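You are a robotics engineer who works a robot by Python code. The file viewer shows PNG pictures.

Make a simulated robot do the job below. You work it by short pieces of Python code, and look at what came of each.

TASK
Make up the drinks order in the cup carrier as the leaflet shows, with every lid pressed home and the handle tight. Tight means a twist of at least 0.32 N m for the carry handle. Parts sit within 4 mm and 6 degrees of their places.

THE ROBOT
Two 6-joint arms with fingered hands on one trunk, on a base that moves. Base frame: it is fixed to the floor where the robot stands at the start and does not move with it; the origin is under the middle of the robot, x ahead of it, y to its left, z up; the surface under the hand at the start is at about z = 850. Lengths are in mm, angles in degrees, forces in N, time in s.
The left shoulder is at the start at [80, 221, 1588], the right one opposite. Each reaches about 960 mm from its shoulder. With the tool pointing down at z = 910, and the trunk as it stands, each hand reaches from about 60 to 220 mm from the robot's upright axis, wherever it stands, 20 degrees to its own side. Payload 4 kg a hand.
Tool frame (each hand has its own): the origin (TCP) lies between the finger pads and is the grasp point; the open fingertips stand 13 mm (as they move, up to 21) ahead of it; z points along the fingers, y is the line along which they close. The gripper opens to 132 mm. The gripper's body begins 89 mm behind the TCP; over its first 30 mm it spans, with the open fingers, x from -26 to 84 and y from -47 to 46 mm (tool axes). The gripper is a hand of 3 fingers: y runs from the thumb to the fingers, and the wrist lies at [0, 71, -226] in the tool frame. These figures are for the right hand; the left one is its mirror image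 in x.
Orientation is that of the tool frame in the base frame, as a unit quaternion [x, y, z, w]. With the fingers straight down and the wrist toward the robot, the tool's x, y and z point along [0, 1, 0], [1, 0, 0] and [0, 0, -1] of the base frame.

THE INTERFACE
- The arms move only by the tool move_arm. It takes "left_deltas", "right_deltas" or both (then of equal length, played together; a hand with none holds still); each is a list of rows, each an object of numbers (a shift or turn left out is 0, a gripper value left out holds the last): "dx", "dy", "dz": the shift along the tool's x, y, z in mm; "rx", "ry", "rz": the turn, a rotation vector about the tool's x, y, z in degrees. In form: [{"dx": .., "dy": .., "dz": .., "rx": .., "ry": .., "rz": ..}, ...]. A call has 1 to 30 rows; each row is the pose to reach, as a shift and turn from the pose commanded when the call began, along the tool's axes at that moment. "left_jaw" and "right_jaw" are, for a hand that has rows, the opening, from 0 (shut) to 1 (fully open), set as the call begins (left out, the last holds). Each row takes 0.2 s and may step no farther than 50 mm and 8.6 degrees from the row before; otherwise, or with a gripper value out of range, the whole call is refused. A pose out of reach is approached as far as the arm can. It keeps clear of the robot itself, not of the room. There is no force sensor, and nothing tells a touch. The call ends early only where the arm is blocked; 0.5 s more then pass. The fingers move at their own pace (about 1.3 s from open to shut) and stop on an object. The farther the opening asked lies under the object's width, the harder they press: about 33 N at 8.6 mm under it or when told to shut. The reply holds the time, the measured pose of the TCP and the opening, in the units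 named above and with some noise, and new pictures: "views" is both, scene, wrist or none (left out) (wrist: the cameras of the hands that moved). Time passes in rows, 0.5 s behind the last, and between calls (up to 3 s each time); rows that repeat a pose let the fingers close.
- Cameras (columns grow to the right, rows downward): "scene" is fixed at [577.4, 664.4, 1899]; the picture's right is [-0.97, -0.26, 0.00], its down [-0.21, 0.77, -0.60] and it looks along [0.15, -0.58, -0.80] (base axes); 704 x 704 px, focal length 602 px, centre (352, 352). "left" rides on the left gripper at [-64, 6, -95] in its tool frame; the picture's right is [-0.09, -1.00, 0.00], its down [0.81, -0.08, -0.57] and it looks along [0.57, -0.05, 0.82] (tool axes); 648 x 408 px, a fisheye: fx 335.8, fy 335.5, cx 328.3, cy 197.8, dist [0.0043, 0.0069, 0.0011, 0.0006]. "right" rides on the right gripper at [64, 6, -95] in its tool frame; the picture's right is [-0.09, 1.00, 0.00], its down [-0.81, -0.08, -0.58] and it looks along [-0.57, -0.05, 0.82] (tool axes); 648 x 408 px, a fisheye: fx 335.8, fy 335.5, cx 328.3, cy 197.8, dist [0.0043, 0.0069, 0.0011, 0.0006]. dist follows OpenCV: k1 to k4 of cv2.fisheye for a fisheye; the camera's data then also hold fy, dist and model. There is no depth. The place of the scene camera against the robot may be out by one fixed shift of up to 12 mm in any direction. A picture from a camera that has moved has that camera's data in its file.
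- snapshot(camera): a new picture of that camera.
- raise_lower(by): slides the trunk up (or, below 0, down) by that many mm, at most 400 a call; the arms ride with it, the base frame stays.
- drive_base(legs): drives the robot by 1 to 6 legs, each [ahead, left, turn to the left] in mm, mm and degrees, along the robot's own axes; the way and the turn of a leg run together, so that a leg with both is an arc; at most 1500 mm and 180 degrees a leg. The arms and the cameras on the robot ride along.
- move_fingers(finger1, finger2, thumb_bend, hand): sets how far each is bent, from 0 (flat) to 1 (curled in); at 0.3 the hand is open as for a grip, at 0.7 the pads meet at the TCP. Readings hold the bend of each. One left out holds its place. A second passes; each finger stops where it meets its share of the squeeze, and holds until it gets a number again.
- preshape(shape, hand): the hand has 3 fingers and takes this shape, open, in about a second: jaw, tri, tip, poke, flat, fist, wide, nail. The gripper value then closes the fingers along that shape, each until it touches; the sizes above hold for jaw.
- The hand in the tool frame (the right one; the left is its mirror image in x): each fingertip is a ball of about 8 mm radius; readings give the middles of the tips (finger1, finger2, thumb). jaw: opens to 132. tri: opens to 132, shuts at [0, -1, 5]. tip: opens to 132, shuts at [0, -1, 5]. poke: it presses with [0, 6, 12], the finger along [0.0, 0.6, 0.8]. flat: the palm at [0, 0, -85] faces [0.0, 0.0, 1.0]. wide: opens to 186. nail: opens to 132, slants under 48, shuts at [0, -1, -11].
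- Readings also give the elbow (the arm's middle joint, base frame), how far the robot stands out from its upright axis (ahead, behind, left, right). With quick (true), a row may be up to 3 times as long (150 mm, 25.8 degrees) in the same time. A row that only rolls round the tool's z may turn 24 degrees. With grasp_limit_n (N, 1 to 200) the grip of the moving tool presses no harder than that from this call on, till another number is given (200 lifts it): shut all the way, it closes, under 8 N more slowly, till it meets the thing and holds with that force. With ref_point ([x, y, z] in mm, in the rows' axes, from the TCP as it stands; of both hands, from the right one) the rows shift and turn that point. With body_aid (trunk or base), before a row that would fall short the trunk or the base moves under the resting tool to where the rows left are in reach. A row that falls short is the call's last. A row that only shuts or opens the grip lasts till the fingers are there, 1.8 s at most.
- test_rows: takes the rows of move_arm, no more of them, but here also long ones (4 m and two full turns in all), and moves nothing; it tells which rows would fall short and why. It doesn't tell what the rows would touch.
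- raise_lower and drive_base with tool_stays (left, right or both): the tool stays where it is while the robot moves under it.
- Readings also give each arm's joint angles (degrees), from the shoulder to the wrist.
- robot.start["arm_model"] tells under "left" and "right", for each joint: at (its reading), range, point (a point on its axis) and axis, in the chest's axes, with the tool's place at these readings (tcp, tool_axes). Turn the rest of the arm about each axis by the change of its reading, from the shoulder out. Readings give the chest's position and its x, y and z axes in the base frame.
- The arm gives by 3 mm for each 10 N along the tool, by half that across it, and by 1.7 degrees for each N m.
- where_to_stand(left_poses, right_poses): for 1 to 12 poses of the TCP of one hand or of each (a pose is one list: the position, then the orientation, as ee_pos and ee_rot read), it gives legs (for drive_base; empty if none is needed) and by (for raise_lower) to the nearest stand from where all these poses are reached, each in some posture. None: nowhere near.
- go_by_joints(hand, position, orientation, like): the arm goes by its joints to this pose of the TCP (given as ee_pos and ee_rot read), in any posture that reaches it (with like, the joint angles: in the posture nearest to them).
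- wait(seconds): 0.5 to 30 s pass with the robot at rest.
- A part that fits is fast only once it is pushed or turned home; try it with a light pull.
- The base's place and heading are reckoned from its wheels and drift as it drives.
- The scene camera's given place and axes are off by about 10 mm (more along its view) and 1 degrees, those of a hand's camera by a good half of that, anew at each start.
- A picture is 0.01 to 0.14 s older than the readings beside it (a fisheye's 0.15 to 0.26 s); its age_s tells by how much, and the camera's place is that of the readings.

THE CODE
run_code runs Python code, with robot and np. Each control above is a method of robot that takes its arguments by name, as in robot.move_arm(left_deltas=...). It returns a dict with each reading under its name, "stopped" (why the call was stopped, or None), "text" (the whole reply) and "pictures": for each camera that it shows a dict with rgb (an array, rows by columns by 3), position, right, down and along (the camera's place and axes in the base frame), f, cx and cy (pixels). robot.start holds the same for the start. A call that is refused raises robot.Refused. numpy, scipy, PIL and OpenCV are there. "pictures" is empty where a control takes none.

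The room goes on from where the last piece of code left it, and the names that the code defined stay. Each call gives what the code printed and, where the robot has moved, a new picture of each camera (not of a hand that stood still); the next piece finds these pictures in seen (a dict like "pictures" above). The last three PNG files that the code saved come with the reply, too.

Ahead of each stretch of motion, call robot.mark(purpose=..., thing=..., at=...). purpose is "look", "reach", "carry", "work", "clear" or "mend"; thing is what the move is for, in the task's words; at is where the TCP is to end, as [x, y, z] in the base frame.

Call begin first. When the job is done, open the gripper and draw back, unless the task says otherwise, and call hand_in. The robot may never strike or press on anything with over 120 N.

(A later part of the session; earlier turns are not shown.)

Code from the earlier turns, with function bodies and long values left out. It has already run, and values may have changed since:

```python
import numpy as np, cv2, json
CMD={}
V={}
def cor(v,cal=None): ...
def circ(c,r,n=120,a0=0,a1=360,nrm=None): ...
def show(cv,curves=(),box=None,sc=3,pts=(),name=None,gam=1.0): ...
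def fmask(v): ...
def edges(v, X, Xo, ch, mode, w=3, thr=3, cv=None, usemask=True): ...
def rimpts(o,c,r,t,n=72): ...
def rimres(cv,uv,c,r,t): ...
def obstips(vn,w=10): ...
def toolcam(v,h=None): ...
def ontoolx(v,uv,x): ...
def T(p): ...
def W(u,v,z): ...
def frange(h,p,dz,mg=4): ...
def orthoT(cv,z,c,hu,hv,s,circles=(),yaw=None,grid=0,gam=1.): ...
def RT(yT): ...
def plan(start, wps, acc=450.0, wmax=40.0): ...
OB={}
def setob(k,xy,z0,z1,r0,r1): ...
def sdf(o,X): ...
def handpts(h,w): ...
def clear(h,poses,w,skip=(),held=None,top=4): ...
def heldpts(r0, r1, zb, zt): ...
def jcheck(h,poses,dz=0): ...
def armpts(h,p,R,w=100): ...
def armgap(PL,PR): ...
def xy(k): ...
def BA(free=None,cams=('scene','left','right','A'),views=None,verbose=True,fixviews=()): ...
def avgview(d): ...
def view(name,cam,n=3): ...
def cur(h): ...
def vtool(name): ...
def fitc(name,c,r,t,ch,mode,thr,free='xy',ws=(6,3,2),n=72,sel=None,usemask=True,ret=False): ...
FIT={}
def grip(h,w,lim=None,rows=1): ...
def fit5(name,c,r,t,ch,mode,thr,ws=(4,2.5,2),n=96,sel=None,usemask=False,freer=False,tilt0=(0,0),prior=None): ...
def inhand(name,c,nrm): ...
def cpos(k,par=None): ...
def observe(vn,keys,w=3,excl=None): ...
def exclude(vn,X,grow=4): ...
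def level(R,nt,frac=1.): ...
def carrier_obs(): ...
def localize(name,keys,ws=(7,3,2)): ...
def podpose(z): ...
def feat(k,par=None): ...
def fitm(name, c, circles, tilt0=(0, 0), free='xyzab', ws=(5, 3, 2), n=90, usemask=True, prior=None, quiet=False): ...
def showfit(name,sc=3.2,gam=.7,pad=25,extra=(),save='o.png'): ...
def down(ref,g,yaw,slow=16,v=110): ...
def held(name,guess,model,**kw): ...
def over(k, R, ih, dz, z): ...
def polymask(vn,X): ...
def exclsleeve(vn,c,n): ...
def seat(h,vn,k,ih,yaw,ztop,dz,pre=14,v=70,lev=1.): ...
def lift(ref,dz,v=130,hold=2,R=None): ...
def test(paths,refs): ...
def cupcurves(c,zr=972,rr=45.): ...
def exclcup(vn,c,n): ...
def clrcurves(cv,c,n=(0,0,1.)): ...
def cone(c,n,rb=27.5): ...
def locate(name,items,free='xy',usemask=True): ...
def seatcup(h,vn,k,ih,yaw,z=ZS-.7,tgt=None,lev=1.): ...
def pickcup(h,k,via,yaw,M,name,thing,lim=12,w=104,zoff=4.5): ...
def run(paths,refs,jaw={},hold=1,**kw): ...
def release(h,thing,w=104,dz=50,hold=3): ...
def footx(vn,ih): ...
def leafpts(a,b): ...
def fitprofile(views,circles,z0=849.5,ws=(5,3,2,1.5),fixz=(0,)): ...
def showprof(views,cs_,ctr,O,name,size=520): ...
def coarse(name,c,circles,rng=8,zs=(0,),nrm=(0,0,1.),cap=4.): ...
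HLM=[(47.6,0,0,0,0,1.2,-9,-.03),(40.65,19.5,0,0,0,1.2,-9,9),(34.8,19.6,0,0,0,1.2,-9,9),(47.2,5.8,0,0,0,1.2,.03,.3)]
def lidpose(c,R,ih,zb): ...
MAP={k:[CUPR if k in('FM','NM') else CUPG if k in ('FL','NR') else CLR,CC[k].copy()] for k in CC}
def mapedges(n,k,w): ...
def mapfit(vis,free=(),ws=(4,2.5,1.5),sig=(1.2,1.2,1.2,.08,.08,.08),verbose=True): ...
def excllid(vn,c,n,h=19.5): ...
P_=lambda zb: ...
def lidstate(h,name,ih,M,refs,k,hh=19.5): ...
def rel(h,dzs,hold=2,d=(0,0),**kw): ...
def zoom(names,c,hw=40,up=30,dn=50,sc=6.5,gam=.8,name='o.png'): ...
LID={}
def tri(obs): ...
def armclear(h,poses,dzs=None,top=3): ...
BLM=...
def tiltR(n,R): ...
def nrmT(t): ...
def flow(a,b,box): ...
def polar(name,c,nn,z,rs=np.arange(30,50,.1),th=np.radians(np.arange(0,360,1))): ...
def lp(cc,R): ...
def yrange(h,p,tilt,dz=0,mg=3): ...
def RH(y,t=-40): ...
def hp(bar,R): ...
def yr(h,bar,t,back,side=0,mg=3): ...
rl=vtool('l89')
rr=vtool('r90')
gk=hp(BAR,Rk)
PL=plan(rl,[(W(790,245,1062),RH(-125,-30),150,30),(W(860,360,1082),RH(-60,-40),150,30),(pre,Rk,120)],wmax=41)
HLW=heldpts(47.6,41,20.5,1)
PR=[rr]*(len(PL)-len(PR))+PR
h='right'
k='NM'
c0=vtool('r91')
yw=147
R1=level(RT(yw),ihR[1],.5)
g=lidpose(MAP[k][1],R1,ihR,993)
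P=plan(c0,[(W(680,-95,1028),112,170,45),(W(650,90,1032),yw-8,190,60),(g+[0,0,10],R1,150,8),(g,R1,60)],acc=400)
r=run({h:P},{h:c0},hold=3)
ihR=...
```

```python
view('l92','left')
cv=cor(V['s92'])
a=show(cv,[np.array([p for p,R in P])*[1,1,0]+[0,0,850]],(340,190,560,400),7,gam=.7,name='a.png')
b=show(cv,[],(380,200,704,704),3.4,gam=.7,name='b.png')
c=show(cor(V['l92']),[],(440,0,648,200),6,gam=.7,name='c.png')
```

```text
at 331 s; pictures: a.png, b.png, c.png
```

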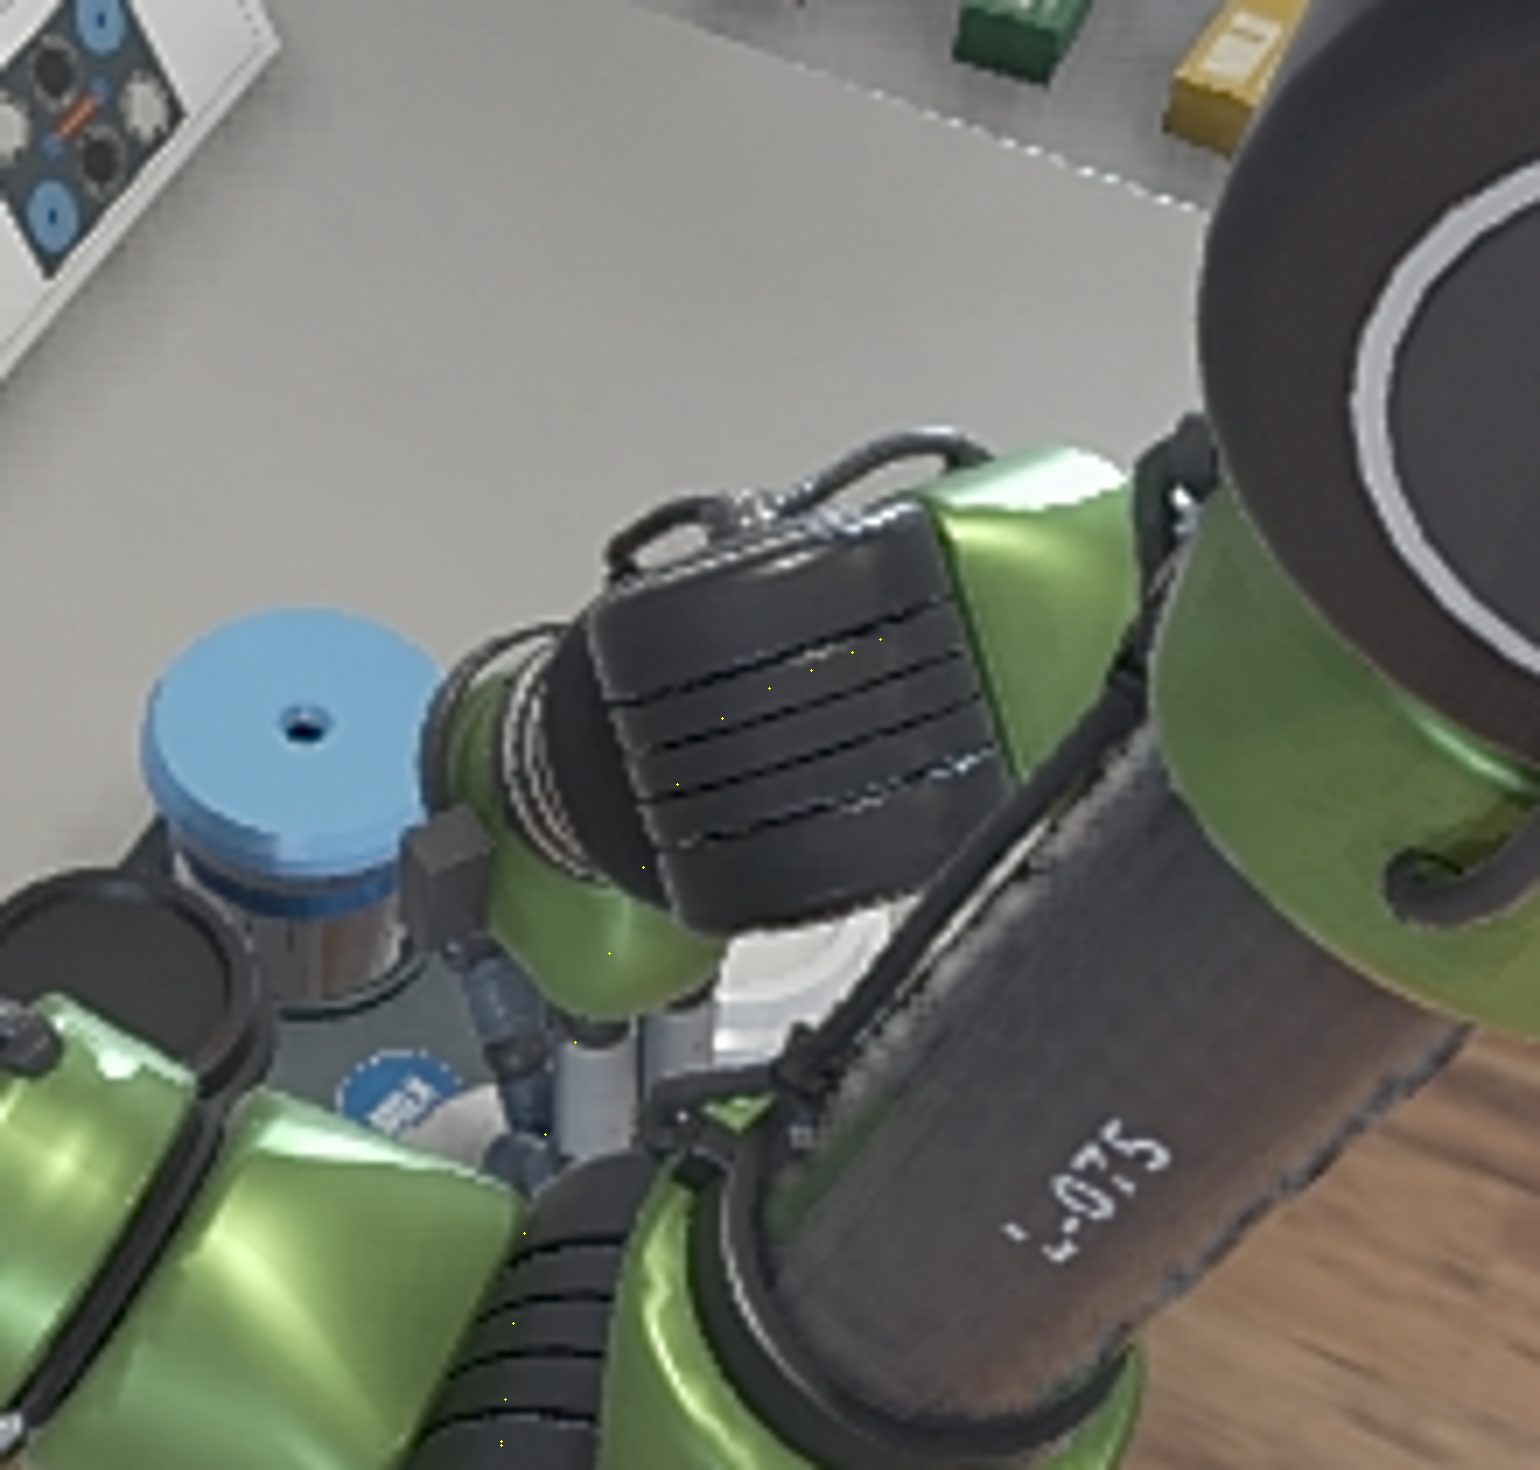

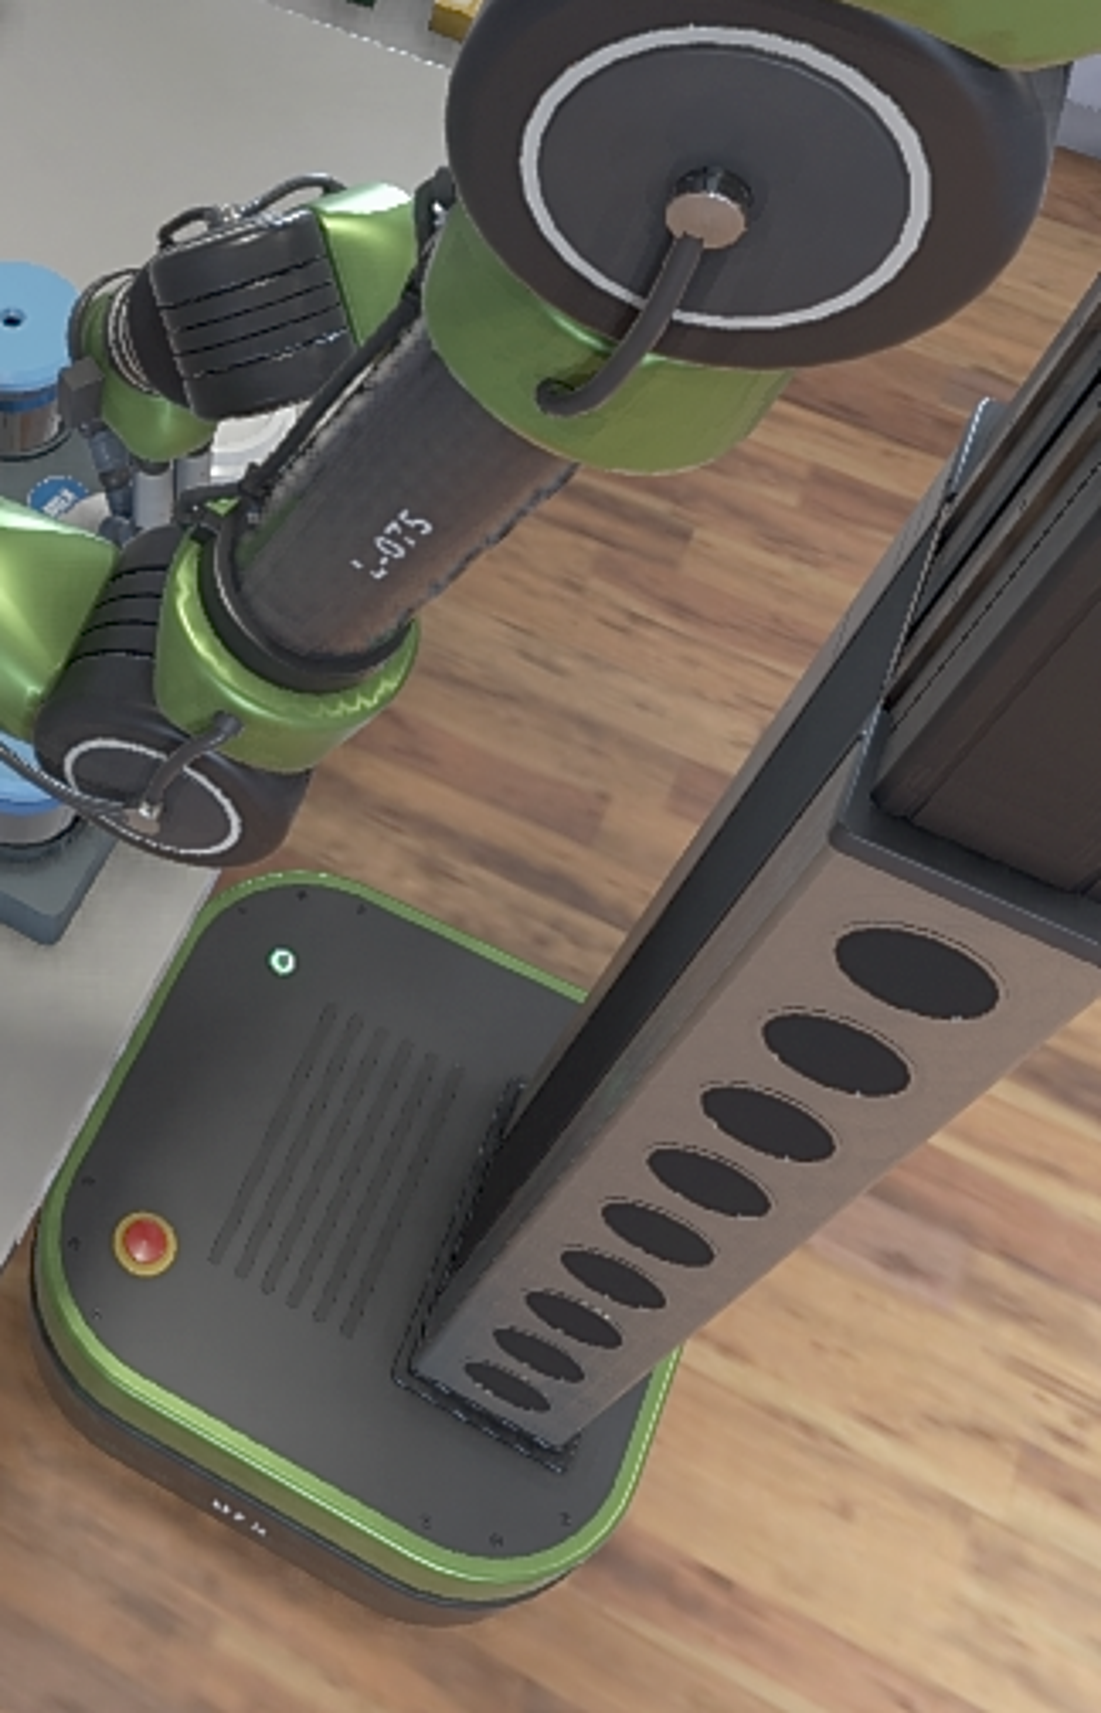

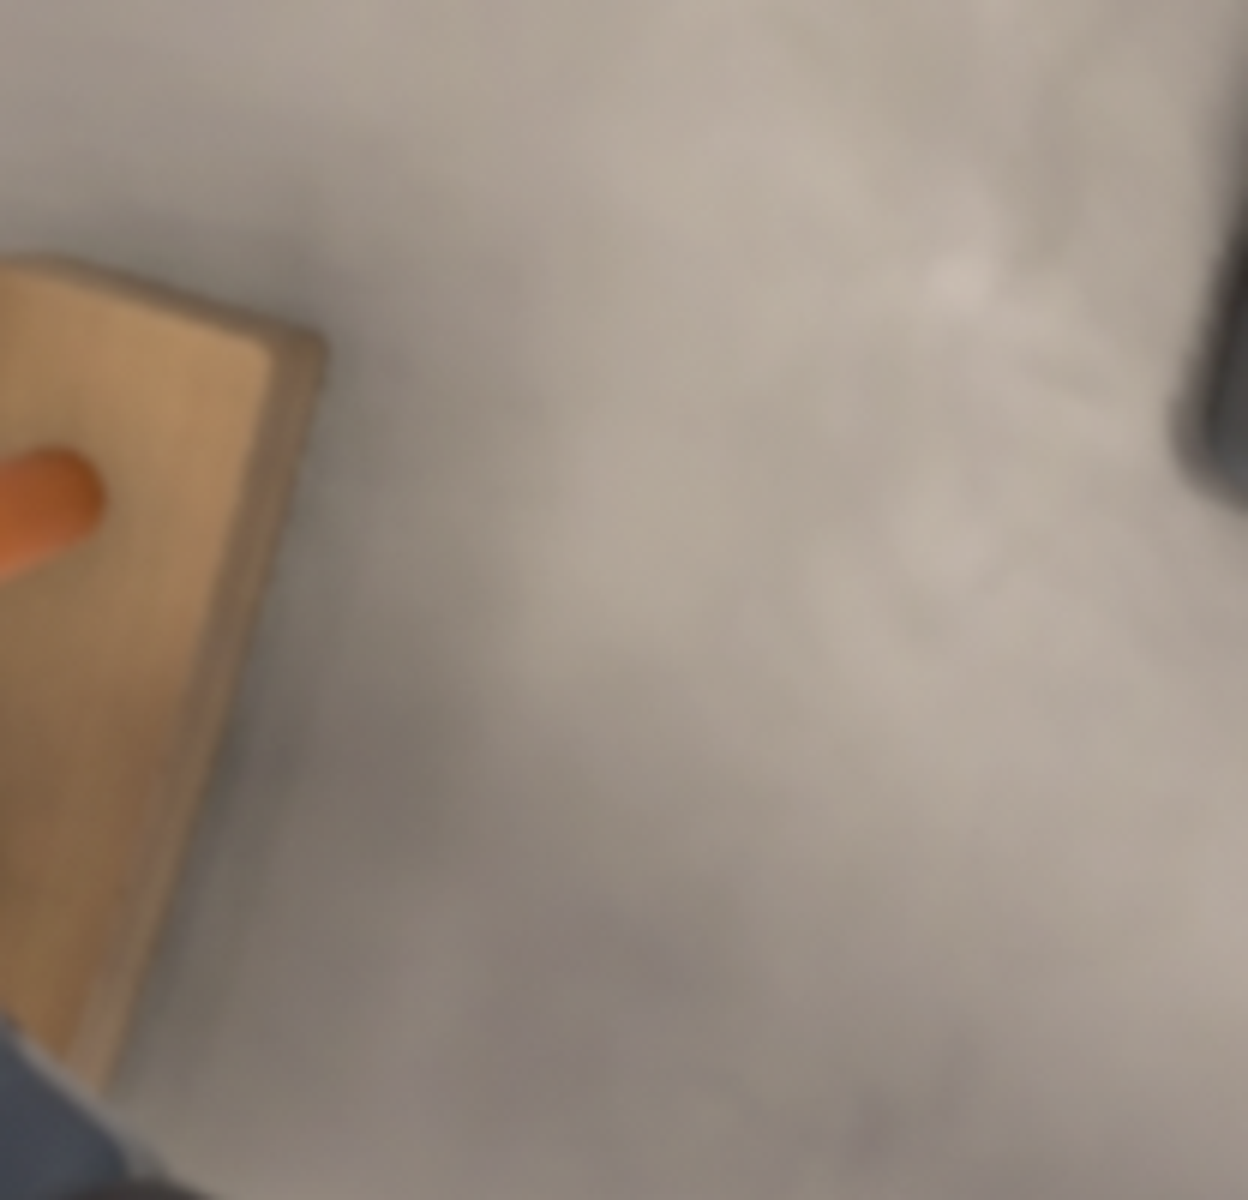

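```python
V['r92'].pop('excl',None); mapfit({'r92':['NM','m2']},free=()); 
h='right'; c0=cur(h); g=W(668,-115,985)
P=plan(c0,[(W(650,90,1030),135,190,50),(W(672,-60,1020),118,190,40),(g,110,120)])
print(len(P),jcheck(h,P),clear(h,P,108,top=5),armgap([cur('left')],P),test({h:P},{h:c0})[:200])
robot.mark(purpose='mend',thing='black lid',at=list(map(float,g)))
r=run({h:P},{h:c0},jaw={h:108},hold=2); view('r93','right'); view('s93','scene')
```

```text
r92 [0.66 0.67 0.36] [-0.15  0.02 -0.27] [('NM', 47, 0.14), ('m2', 42, 0.23)]
11 margin 13 maxstep 8 elbow z 1212 q [  -2.  -22.    0.  116.  -38.  -82. -106.] {'cNR': 24, 'cNM': 32, 'cFR': 34, 'cFM': 37, 'cNL': 41} 68 ok
t=334.0 right: T[ 668.25 -114.94  985.28] err [0.25 0.06 0.28] yawT 109.8 tilt [0.01 0.17] grip 107.3 chestz 1587.4
at 334 s; pictures: scene, right
```

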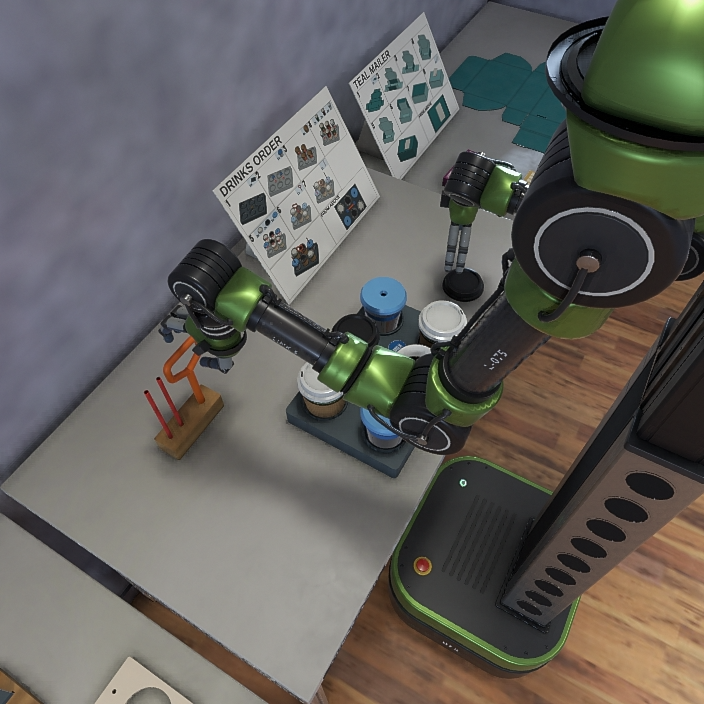

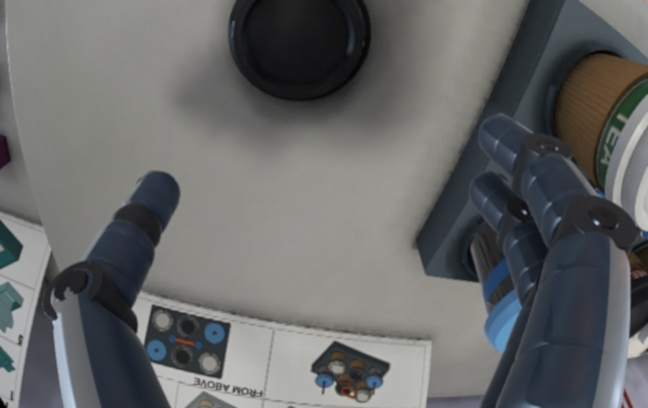

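```python
c=coarse('r93',W(643,-140,849.5),HLM,rng=14); cK2,_=fitm('r93',c,HLM,free='xy',ws=(4,2,1.5),n=120)
cs,_=fitm('s93',cK2,HLM[:2],free='xy',ws=(3,1.5),n=100,usemask=False)
setob('K2',cK2,849,869,48,42); h='right'; ref=vtool('r93'); g=cK2+[0,0,22.3]; yw=100
P=plan(ref,[(g+[0,0,45],yw,130,12),(g+[0,0,14],yw,90,5),(g,yw,40)])
print(len(P),jcheck(h,P),clear(h,P,108,skip=('K2',)),test({h:P},{h:ref})[:200])
robot.mark(purpose='mend',thing='black lid',at=list(map(float,g)))
r=run({h:P},{h:ref},hold=3)
view('r94','right'); ihR,c,nn=held('r94',(np.array([0,0,22]),np.array([0,0,-1.])),HLM,ws=(6,3,1.5),n=140); print(r['right_fingertips'])
```

```text
r93 fit T [ 644.01 -138.55  849.5 ] lean [0. 0.] [0, (67, -0.01, 0.54), (38, -0.22, 0.42), (25, -0.46, 0.49)]
s93 fit T [ 643.43 -138.54  849.5 ] lean [0. 0.] [(47, -0.19, 0.19), (92, 0.01, 0.27)]
8 margin 32 maxstep 4 elbow z 1222 q [  3. -20.   0.  95. -42. -70. -90.] {'table': 10, 'carrier': 73, 'cNR': 76, 'slNR': 83} ok
t=336.4 right: T[ 643.69 -138.6   871.97] err [-0.32 -0.04  0.17] yawT 100.3 tilt [ 0.05 -0.24] grip 107.3 chestz 1587.4
r94 fit T [ 642.44 -136.16  849.75] lean [0.27 0.49] [(25, 0.1, 0.1), (121, -0.25, 0.36), (129, 0.28, 0.33), (26, -0.69, 0.69)]
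  in hand [ 0.8   2.71 22.2 ] [-0.36  0.18]
[[12.1, 62.9, 4.9], [-11.2, 62.6, 5.4], [-0.4, -63.2, 4.1]]
at 336 s; pictures: scene, right
```

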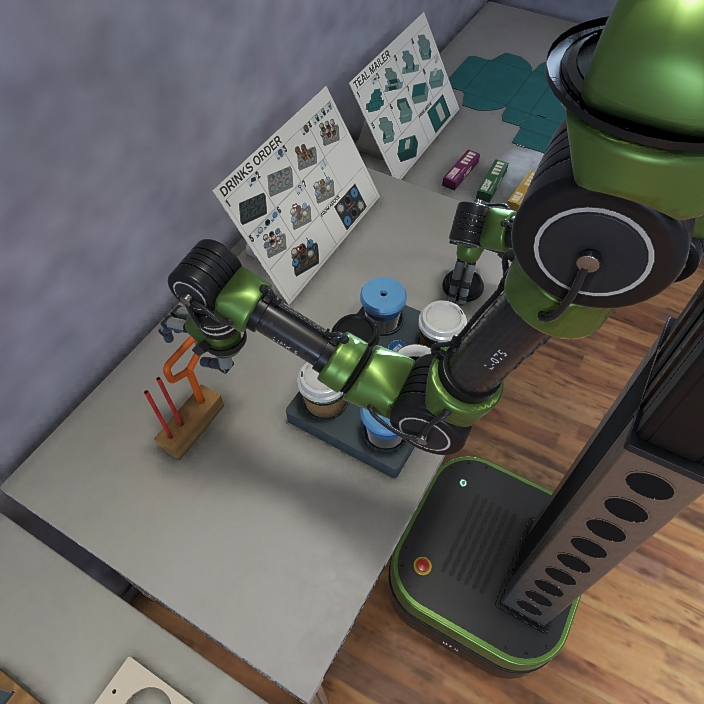

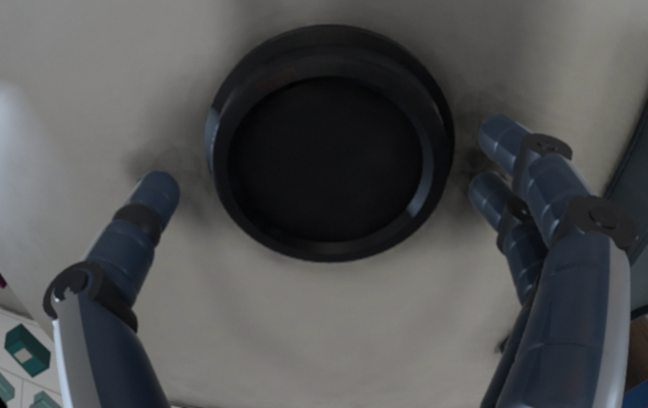

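```python
import inspect
view('r95','right'); view('s95','scene')
ihR2,c,nn=held('r95',ihR,HLM,ws=(4,2.5,1.5),n=140,quiet=True)
from PIL import Image
Image.fromarray(V['s95']['rgb'].astype('uint8')).resize((1408,1408),Image.LANCZOS).save('a.png')
Image.fromarray(V['r95']['rgb'].astype('uint8')).resize((1296,816),Image.LANCZOS).save('b.png')
print(T(vtool('r95')[0]),T(CMD['right'][0]))
```

```text
  in hand [ 0.8   2.73 22.21] [-0.35  0.2 ]
[ 643.69 -138.6   871.97] [ 644.01 -138.55  871.8 ]
at 336 s; pictures: a.png, b.png
```

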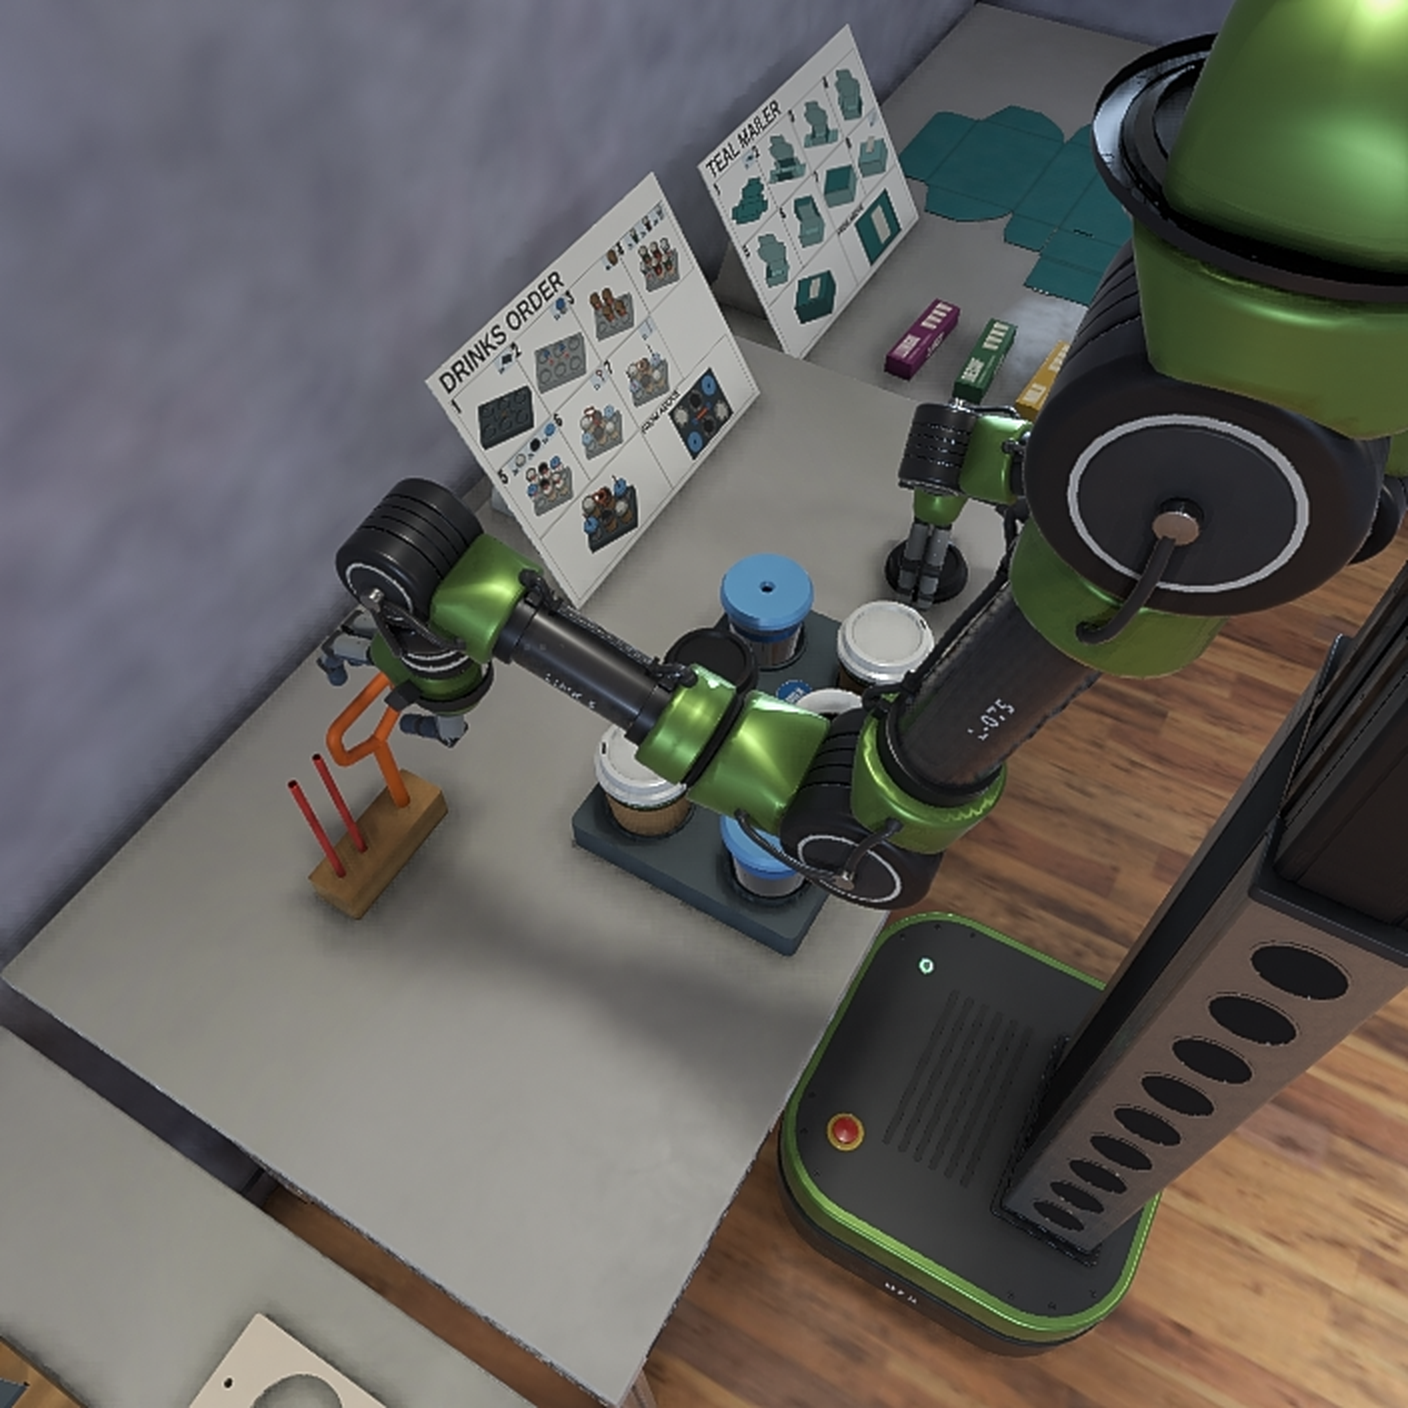

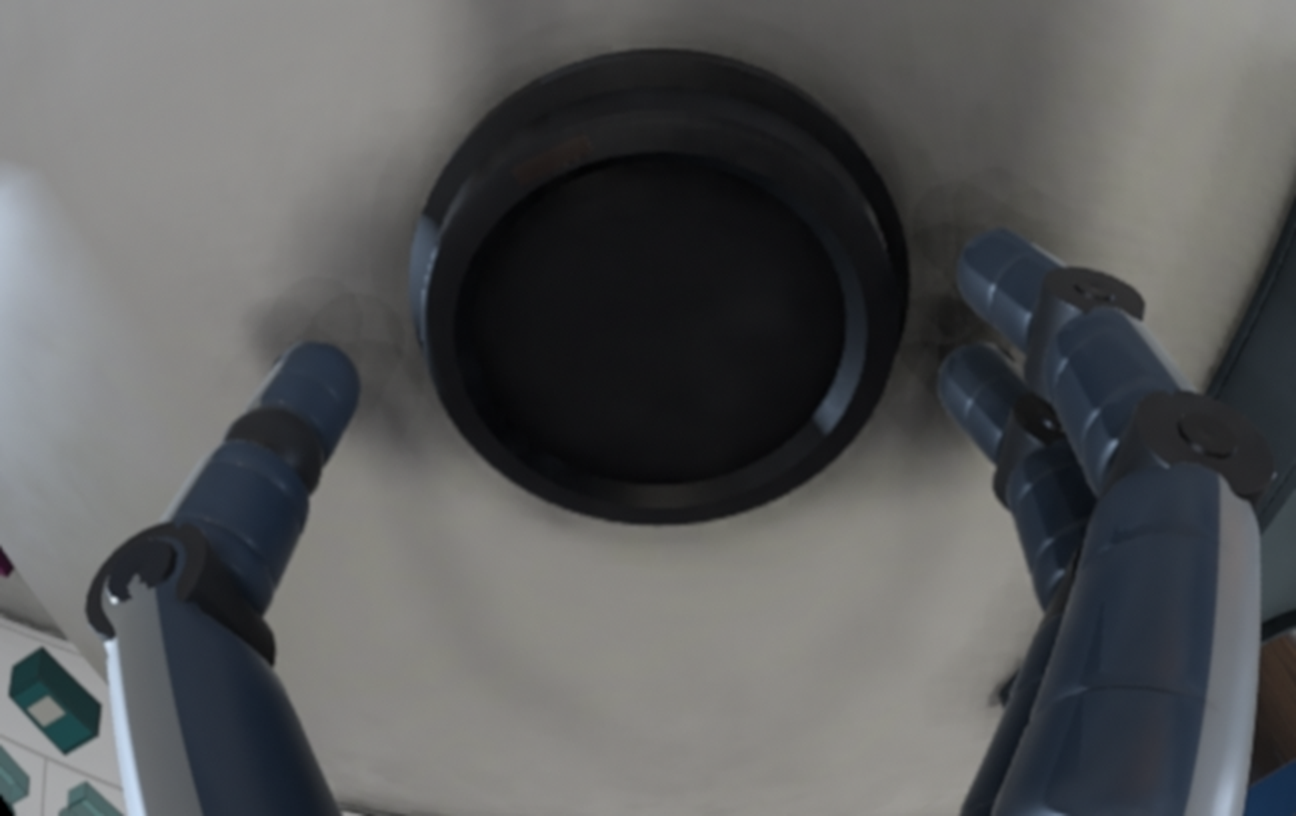

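```python
print(HLM)
c0=CMD['right']; 
robot.mark(purpose='mend',thing='black lid',at=list(map(float,c0[0]+c0[1]@[0.3,2.5,0.4])))
run({'right':[(c0[0]+c0[1]@np.array([0.3,2.5,0.4]),c0[1])]},{'right':c0},hold=1,check=False)
r=grip('right',0,12,rows=4)
view('r96','right')
ihR,c,nn=held('r96',(np.array([0.5,0.2,21.8]),ihR[1]),HLM,ws=(4,2.5,1.5),n=140,quiet=True)
showfit('r96');
```

```text
[(47.6, 0, 0, 0, 0, 1.2, -9, -0.03), (40.65, 19.5, 0, 0, 0, 1.2, -9, 9), (34.8, 19.6, 0, 0, 0, 1.2, -9, 9), (47.2, 5.8, 0, 0, 0, 1.2, 0.03, 0.3)]
t=337.0 right: T[ 642.51 -137.38  871.98] err [-0.76 -1.24  0.58] yawT 100.3 tilt [-0.1  -0.27] grip 107.3 chestz 1587.4
t 339.0 grip 74.6 tips [[11.7, 46.2, 5.1], [-12.1, 45.0, 5.7], [-0.1, -46.8, 4.5]] pos [ 641.64 -137.83  871.2 ] None
  in hand [ 0.1   0.94 21.01] [-0.37  0.34]
at 339 s; pictures: scene, right, o.png
```

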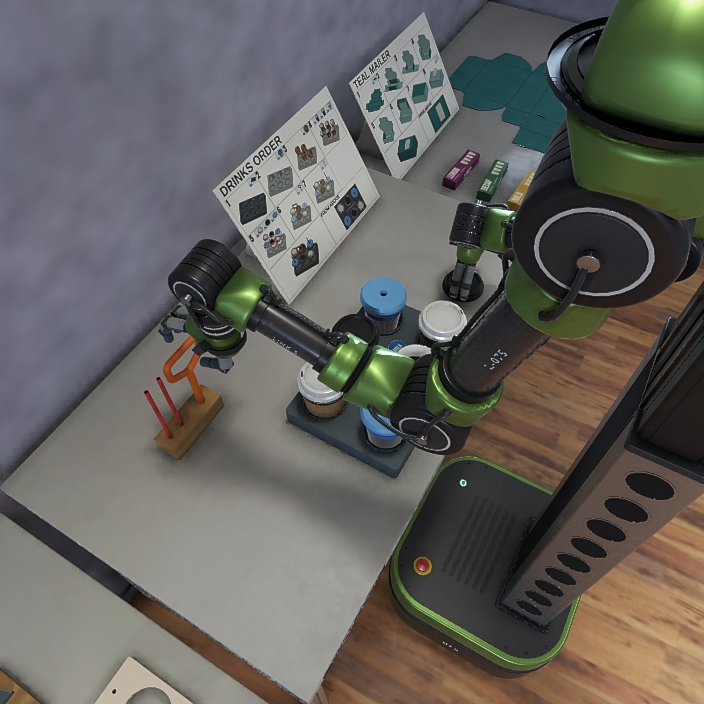

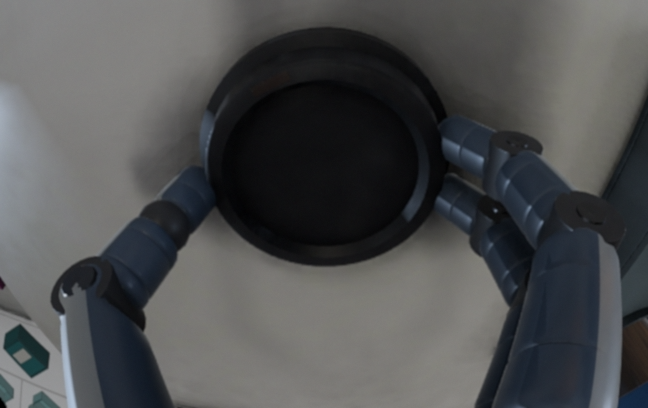

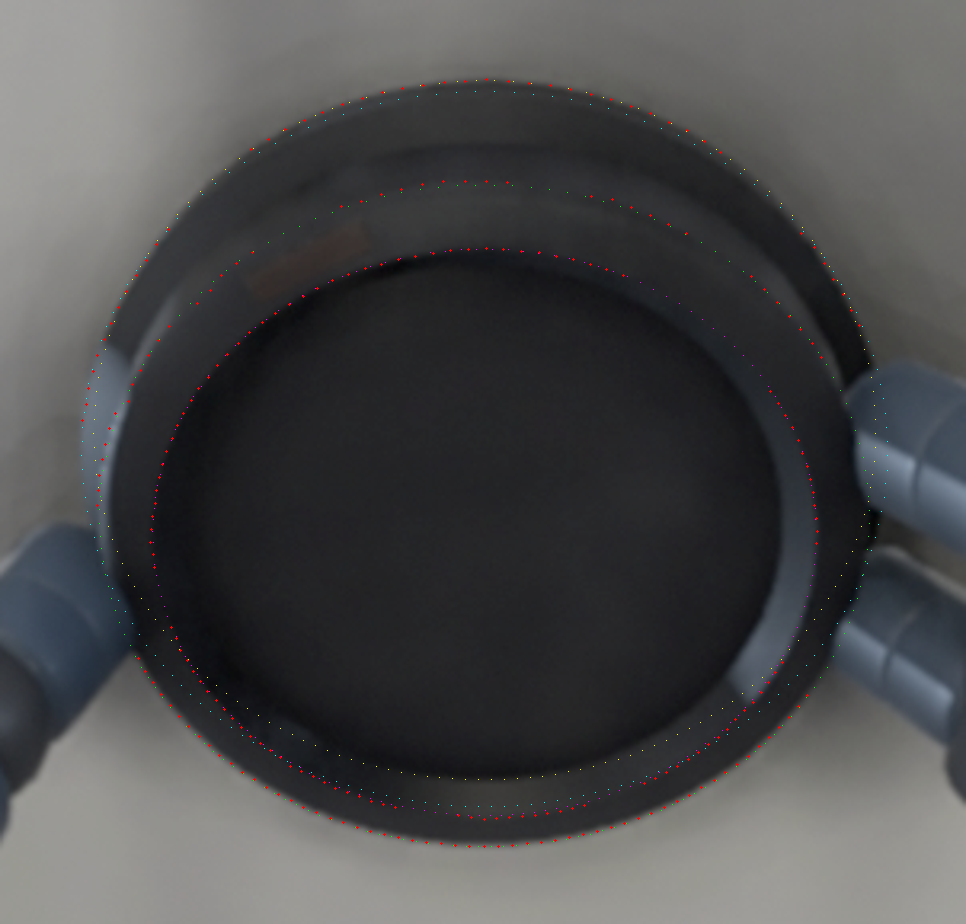

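```python
OB.pop('K2',None)
c0=CMD['right']
goal=W(680,-95,1028)
robot.mark(purpose='carry',thing='black lid',at=list(map(float,W(610.2,185.2,985))))
P=plan(c0,[(c0[0]+[0,0,45],c0[1],70,25),(W(672,-118,985),108,100,30),(goal,112,100)],acc=200,wmax=20)
print(len(P),test({'right':P},{'right':c0}))
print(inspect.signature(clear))
r=run({'right':P},{'right':c0},hold=2)
print(r['right_grip_width'],r['right_fingertips'])
view('r97','right')
ihR,c,nn=held('r97',ihR,HLM,ws=(4,2.5,1.5),n=140,quiet=True)
```

```text
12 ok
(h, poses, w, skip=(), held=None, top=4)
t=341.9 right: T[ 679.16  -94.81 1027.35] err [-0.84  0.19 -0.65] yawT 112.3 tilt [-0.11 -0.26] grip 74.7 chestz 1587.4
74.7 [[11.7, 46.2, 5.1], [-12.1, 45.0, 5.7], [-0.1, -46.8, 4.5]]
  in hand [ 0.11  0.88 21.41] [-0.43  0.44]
at 342 s; pictures: scene, right
```

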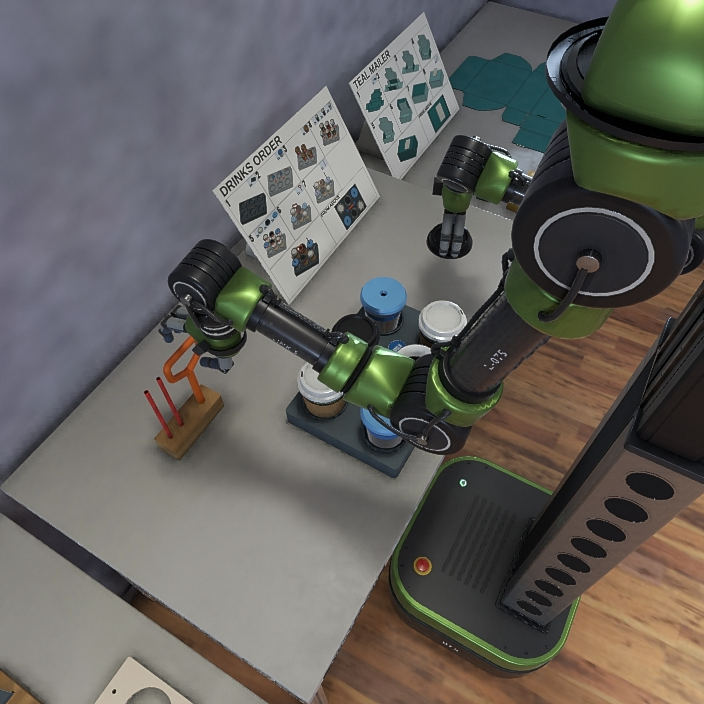

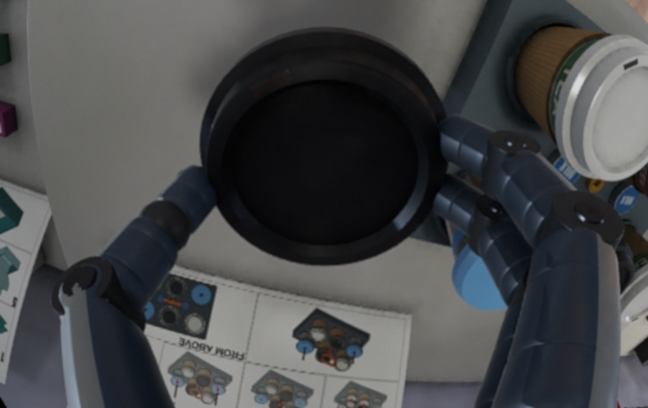

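```python
c0=CMD['right']
Rn=level(RT(147),ihR[1],.5)
pH=lidpose(MAP['NM'][1],Rn,ihR,993)
P=plan(c0,[(W(650,90,1032),135,130,60),(W(614,178,1028),146,100,14),(pH,Rn,60)],acc=200,wmax=20)
print(len(P),T(pH),test({'right':P},{'right':c0}))
hp_=heldpts(47.6,41,21.4,2)
print(clear('right',[c0]+P,75,held=hp_,top=6)); print(armgap([CMD['left']],P))
Pdn=[(lidpose(MAP['NM'][1],Rn,ihR,z),Rn) for z in (977,963)]
print(clear('right',Pdn,75,skip=('cNM','slNM'),top=5),clear('right',Pdn,100,skip=('cNM','slNM'),top=5))
```

```text
16 [ 611.    184.69 1014.41] ok
{'cNR': 22, 'cNM': 23, 'cNL': 24, 'cFR': 31, 'cFM': 35, 'slNM': 46}
63
{'cNL': 29, 'cFM': 36, 'cNR': 42, 'slFM': 54, 'slNR': 57} {'cNL': 28, 'cFM': 31, 'cNR': 41, 'slFM': 47, 'slNR': 56}
at 342 s; pictures: scene
```

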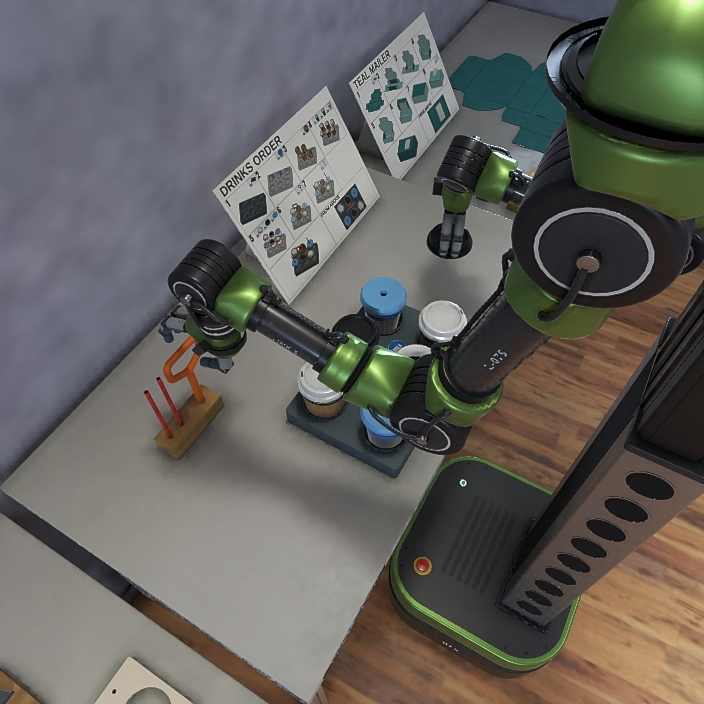

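```python
r=run({'right':P},{'right':c0},hold=3)
print(r['right_grip_width'],r['right_fingertips'])
view('r98','right')
ihR,c,nn=held('r98',ihR,HLM,ws=(4,2.5,1.5),n=140,quiet=True)
excllid('r98',c,nn,19.5)
cv=cor(V['r98'])
print(MAP.keys())
show(cv,[circ(MAP[k][1]+[0,0,e[1]],e[0],120) for k in ('NM','m2','m1','nut') for e in MAP[k][0]] if False else [],None,2.5,name='o.png',gam=.7);
print(MAP['NM'],MAP['m2'],MAP['nut'])
```

```text
t=345.8 right: T[ 610.79  185.14 1013.4 ] err [-0.2   0.46 -1.01] yawT 146.9 tilt [-0.1  -0.16] grip 74.5 chestz 1585.6
74.5 [[11.7, 46.2, 5.1], [-12.1, 45.0, 5.7], [-0.1, -46.8, 4.5]]
  in hand [ 0.27  0.73 21.13] [-0.68  0.46]
dict_keys(['FM', 'FR', 'NR', 'NM', 'FL', 'NL', 'nut', 'm1', 'm2'])
[[(41.6, 0, 2.4, 0, 0, 2.5, -9, 9), (41.6, 0, -2.1, 'g', 1, 6, -9, -0.05), (np.float64(36.36298457407463), np.float64(-26.87790257805605), 0, 'g', 1, 4, 0.15, 9)], array([637.31,  20.95, 968.9 ])] [[(18.3, 0, 0, 'blue', -1, 4, -9, 9)], array([686.27, -52.03, 903.66])] [[(11.0, 0, 0, 'yel', -1, 6, -0.03, 9)], array([701.07,   2.4 , 898.55])]
at 346 s; pictures: scene, right, o.png
```

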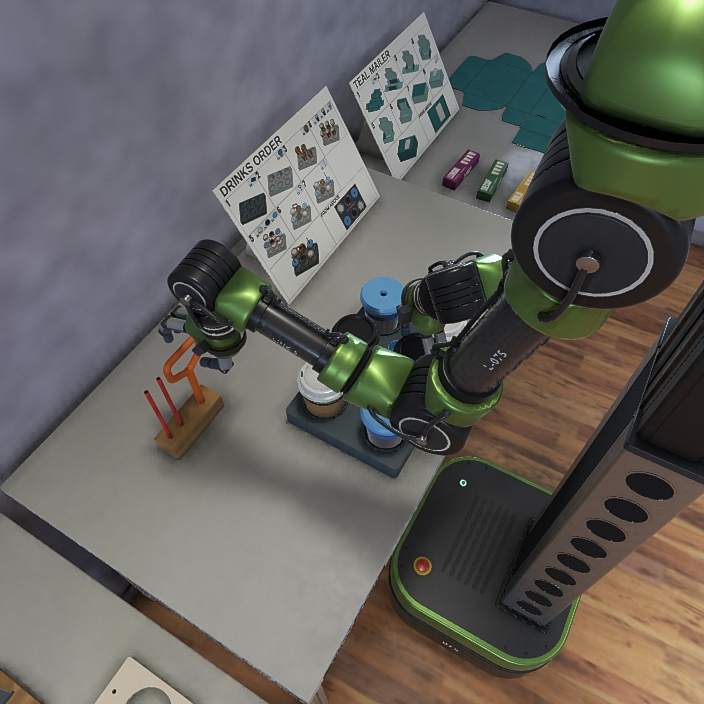

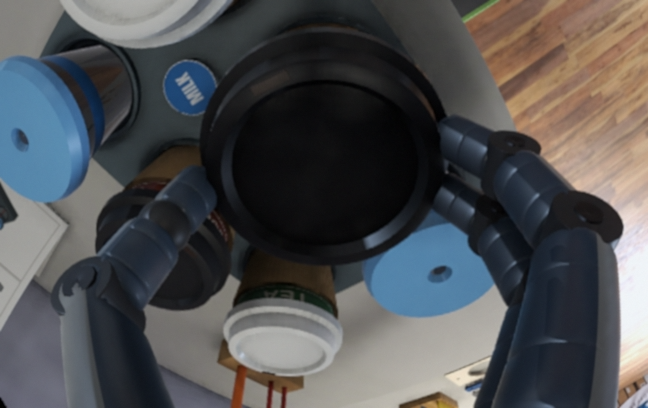

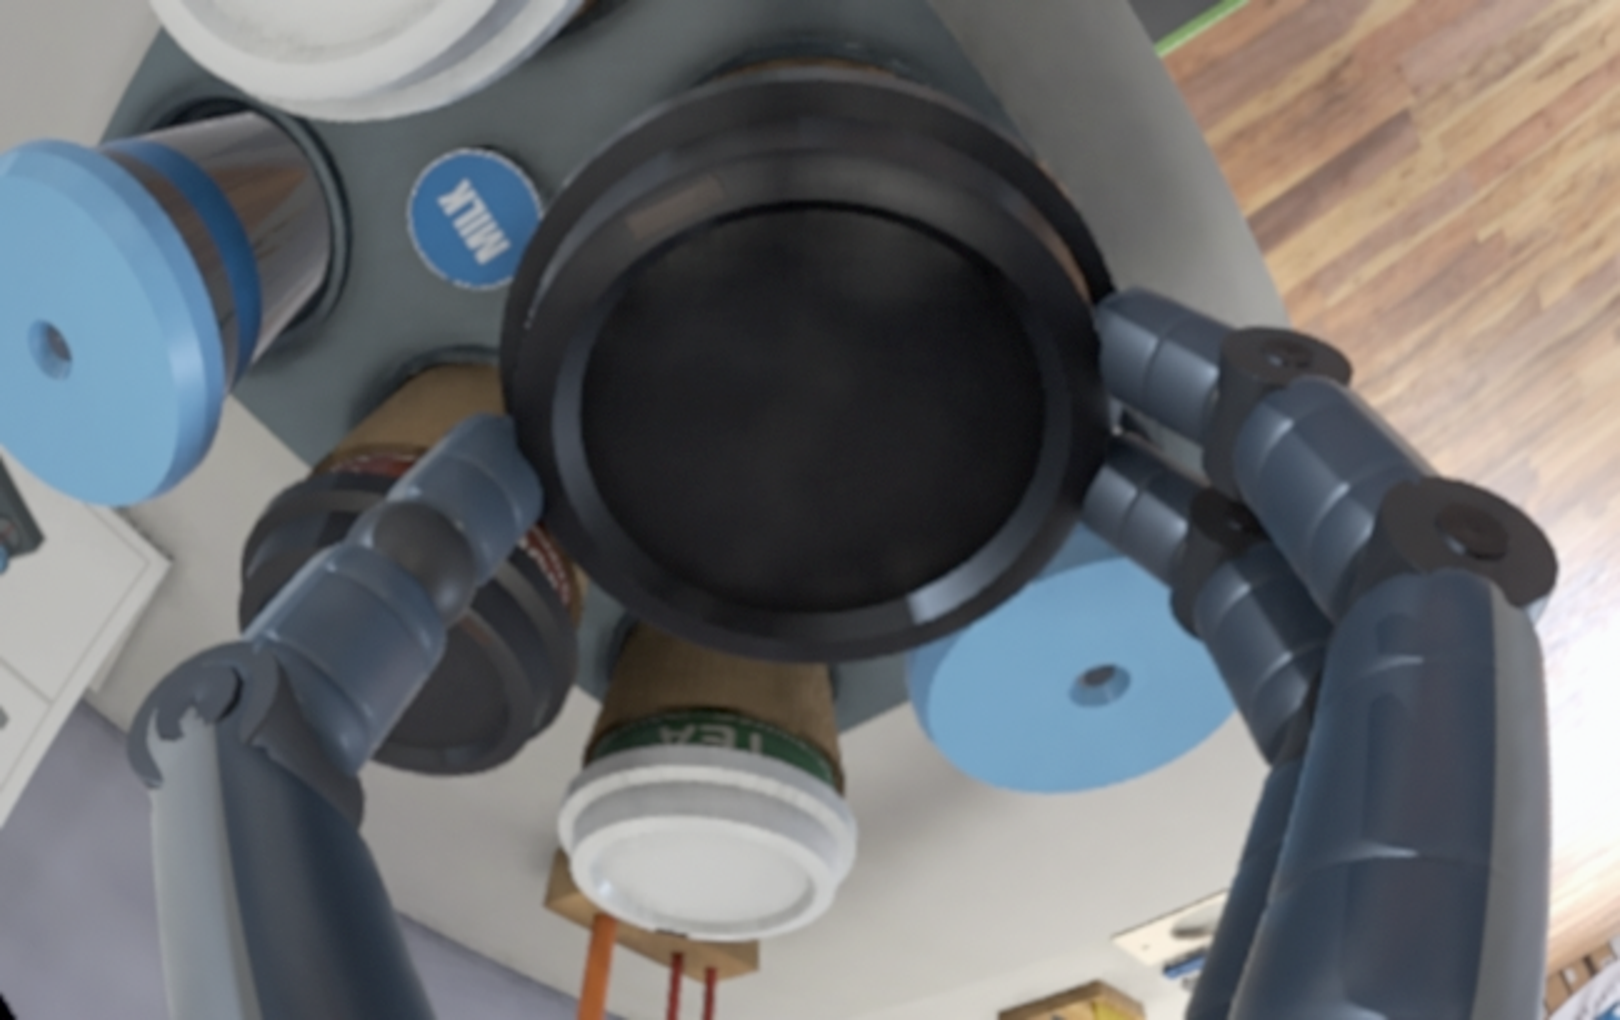

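```python
mapfit({'r98':['m2']})
p,R=vtool('r98'); c=p+R@ihR[0]; nn=R@ihR[1]
print('lid rel rim',T(c-MAP['NM'][1]),np.degrees(T(nn)[:2]),'tcp-cmd',T(p-CMD['right'][0]))
print(BLM)
cv=cor(V['r98'])
curves=[circ(MAP['m2'][1],18.3,80)]
for k in ('FR','NL'): curves+= [circ(LID[k]+[0,0,11.6+2.1],7.7,40),circ(LID[k]+[0,0,0],47.6,160)]
for k in ('NR','FL','FM'): curves+= [circ(LID[k],47.6,160),circ(LID[k]+[0,0,19.5],40.65,160)]
show(cv,curves,None,3,name='o.png',gam=.8);
```

```text
r98 [-0.97 -0.35  0.24] [-0.01 -0.   -0.01] [('m2', 29, 0.08)]
lid rel rim [-1.16 -0.28 23.59] [0.09 0.98] tcp-cmd [-1.19  0.1  -0.78]
[(47.3, 0, 0, 'blue', -1, 3, -9, -0.03), (43.0, 13.7, 0, 'blue', -1, 3, 0.57, 9), (7.7, 11.6, 0, 'g', 1, 2, -9, 9), (47.0, 5.8, 0, 'blue', -1, 3, 0.03, 0.45)]
at 346 s; pictures: o.png
```

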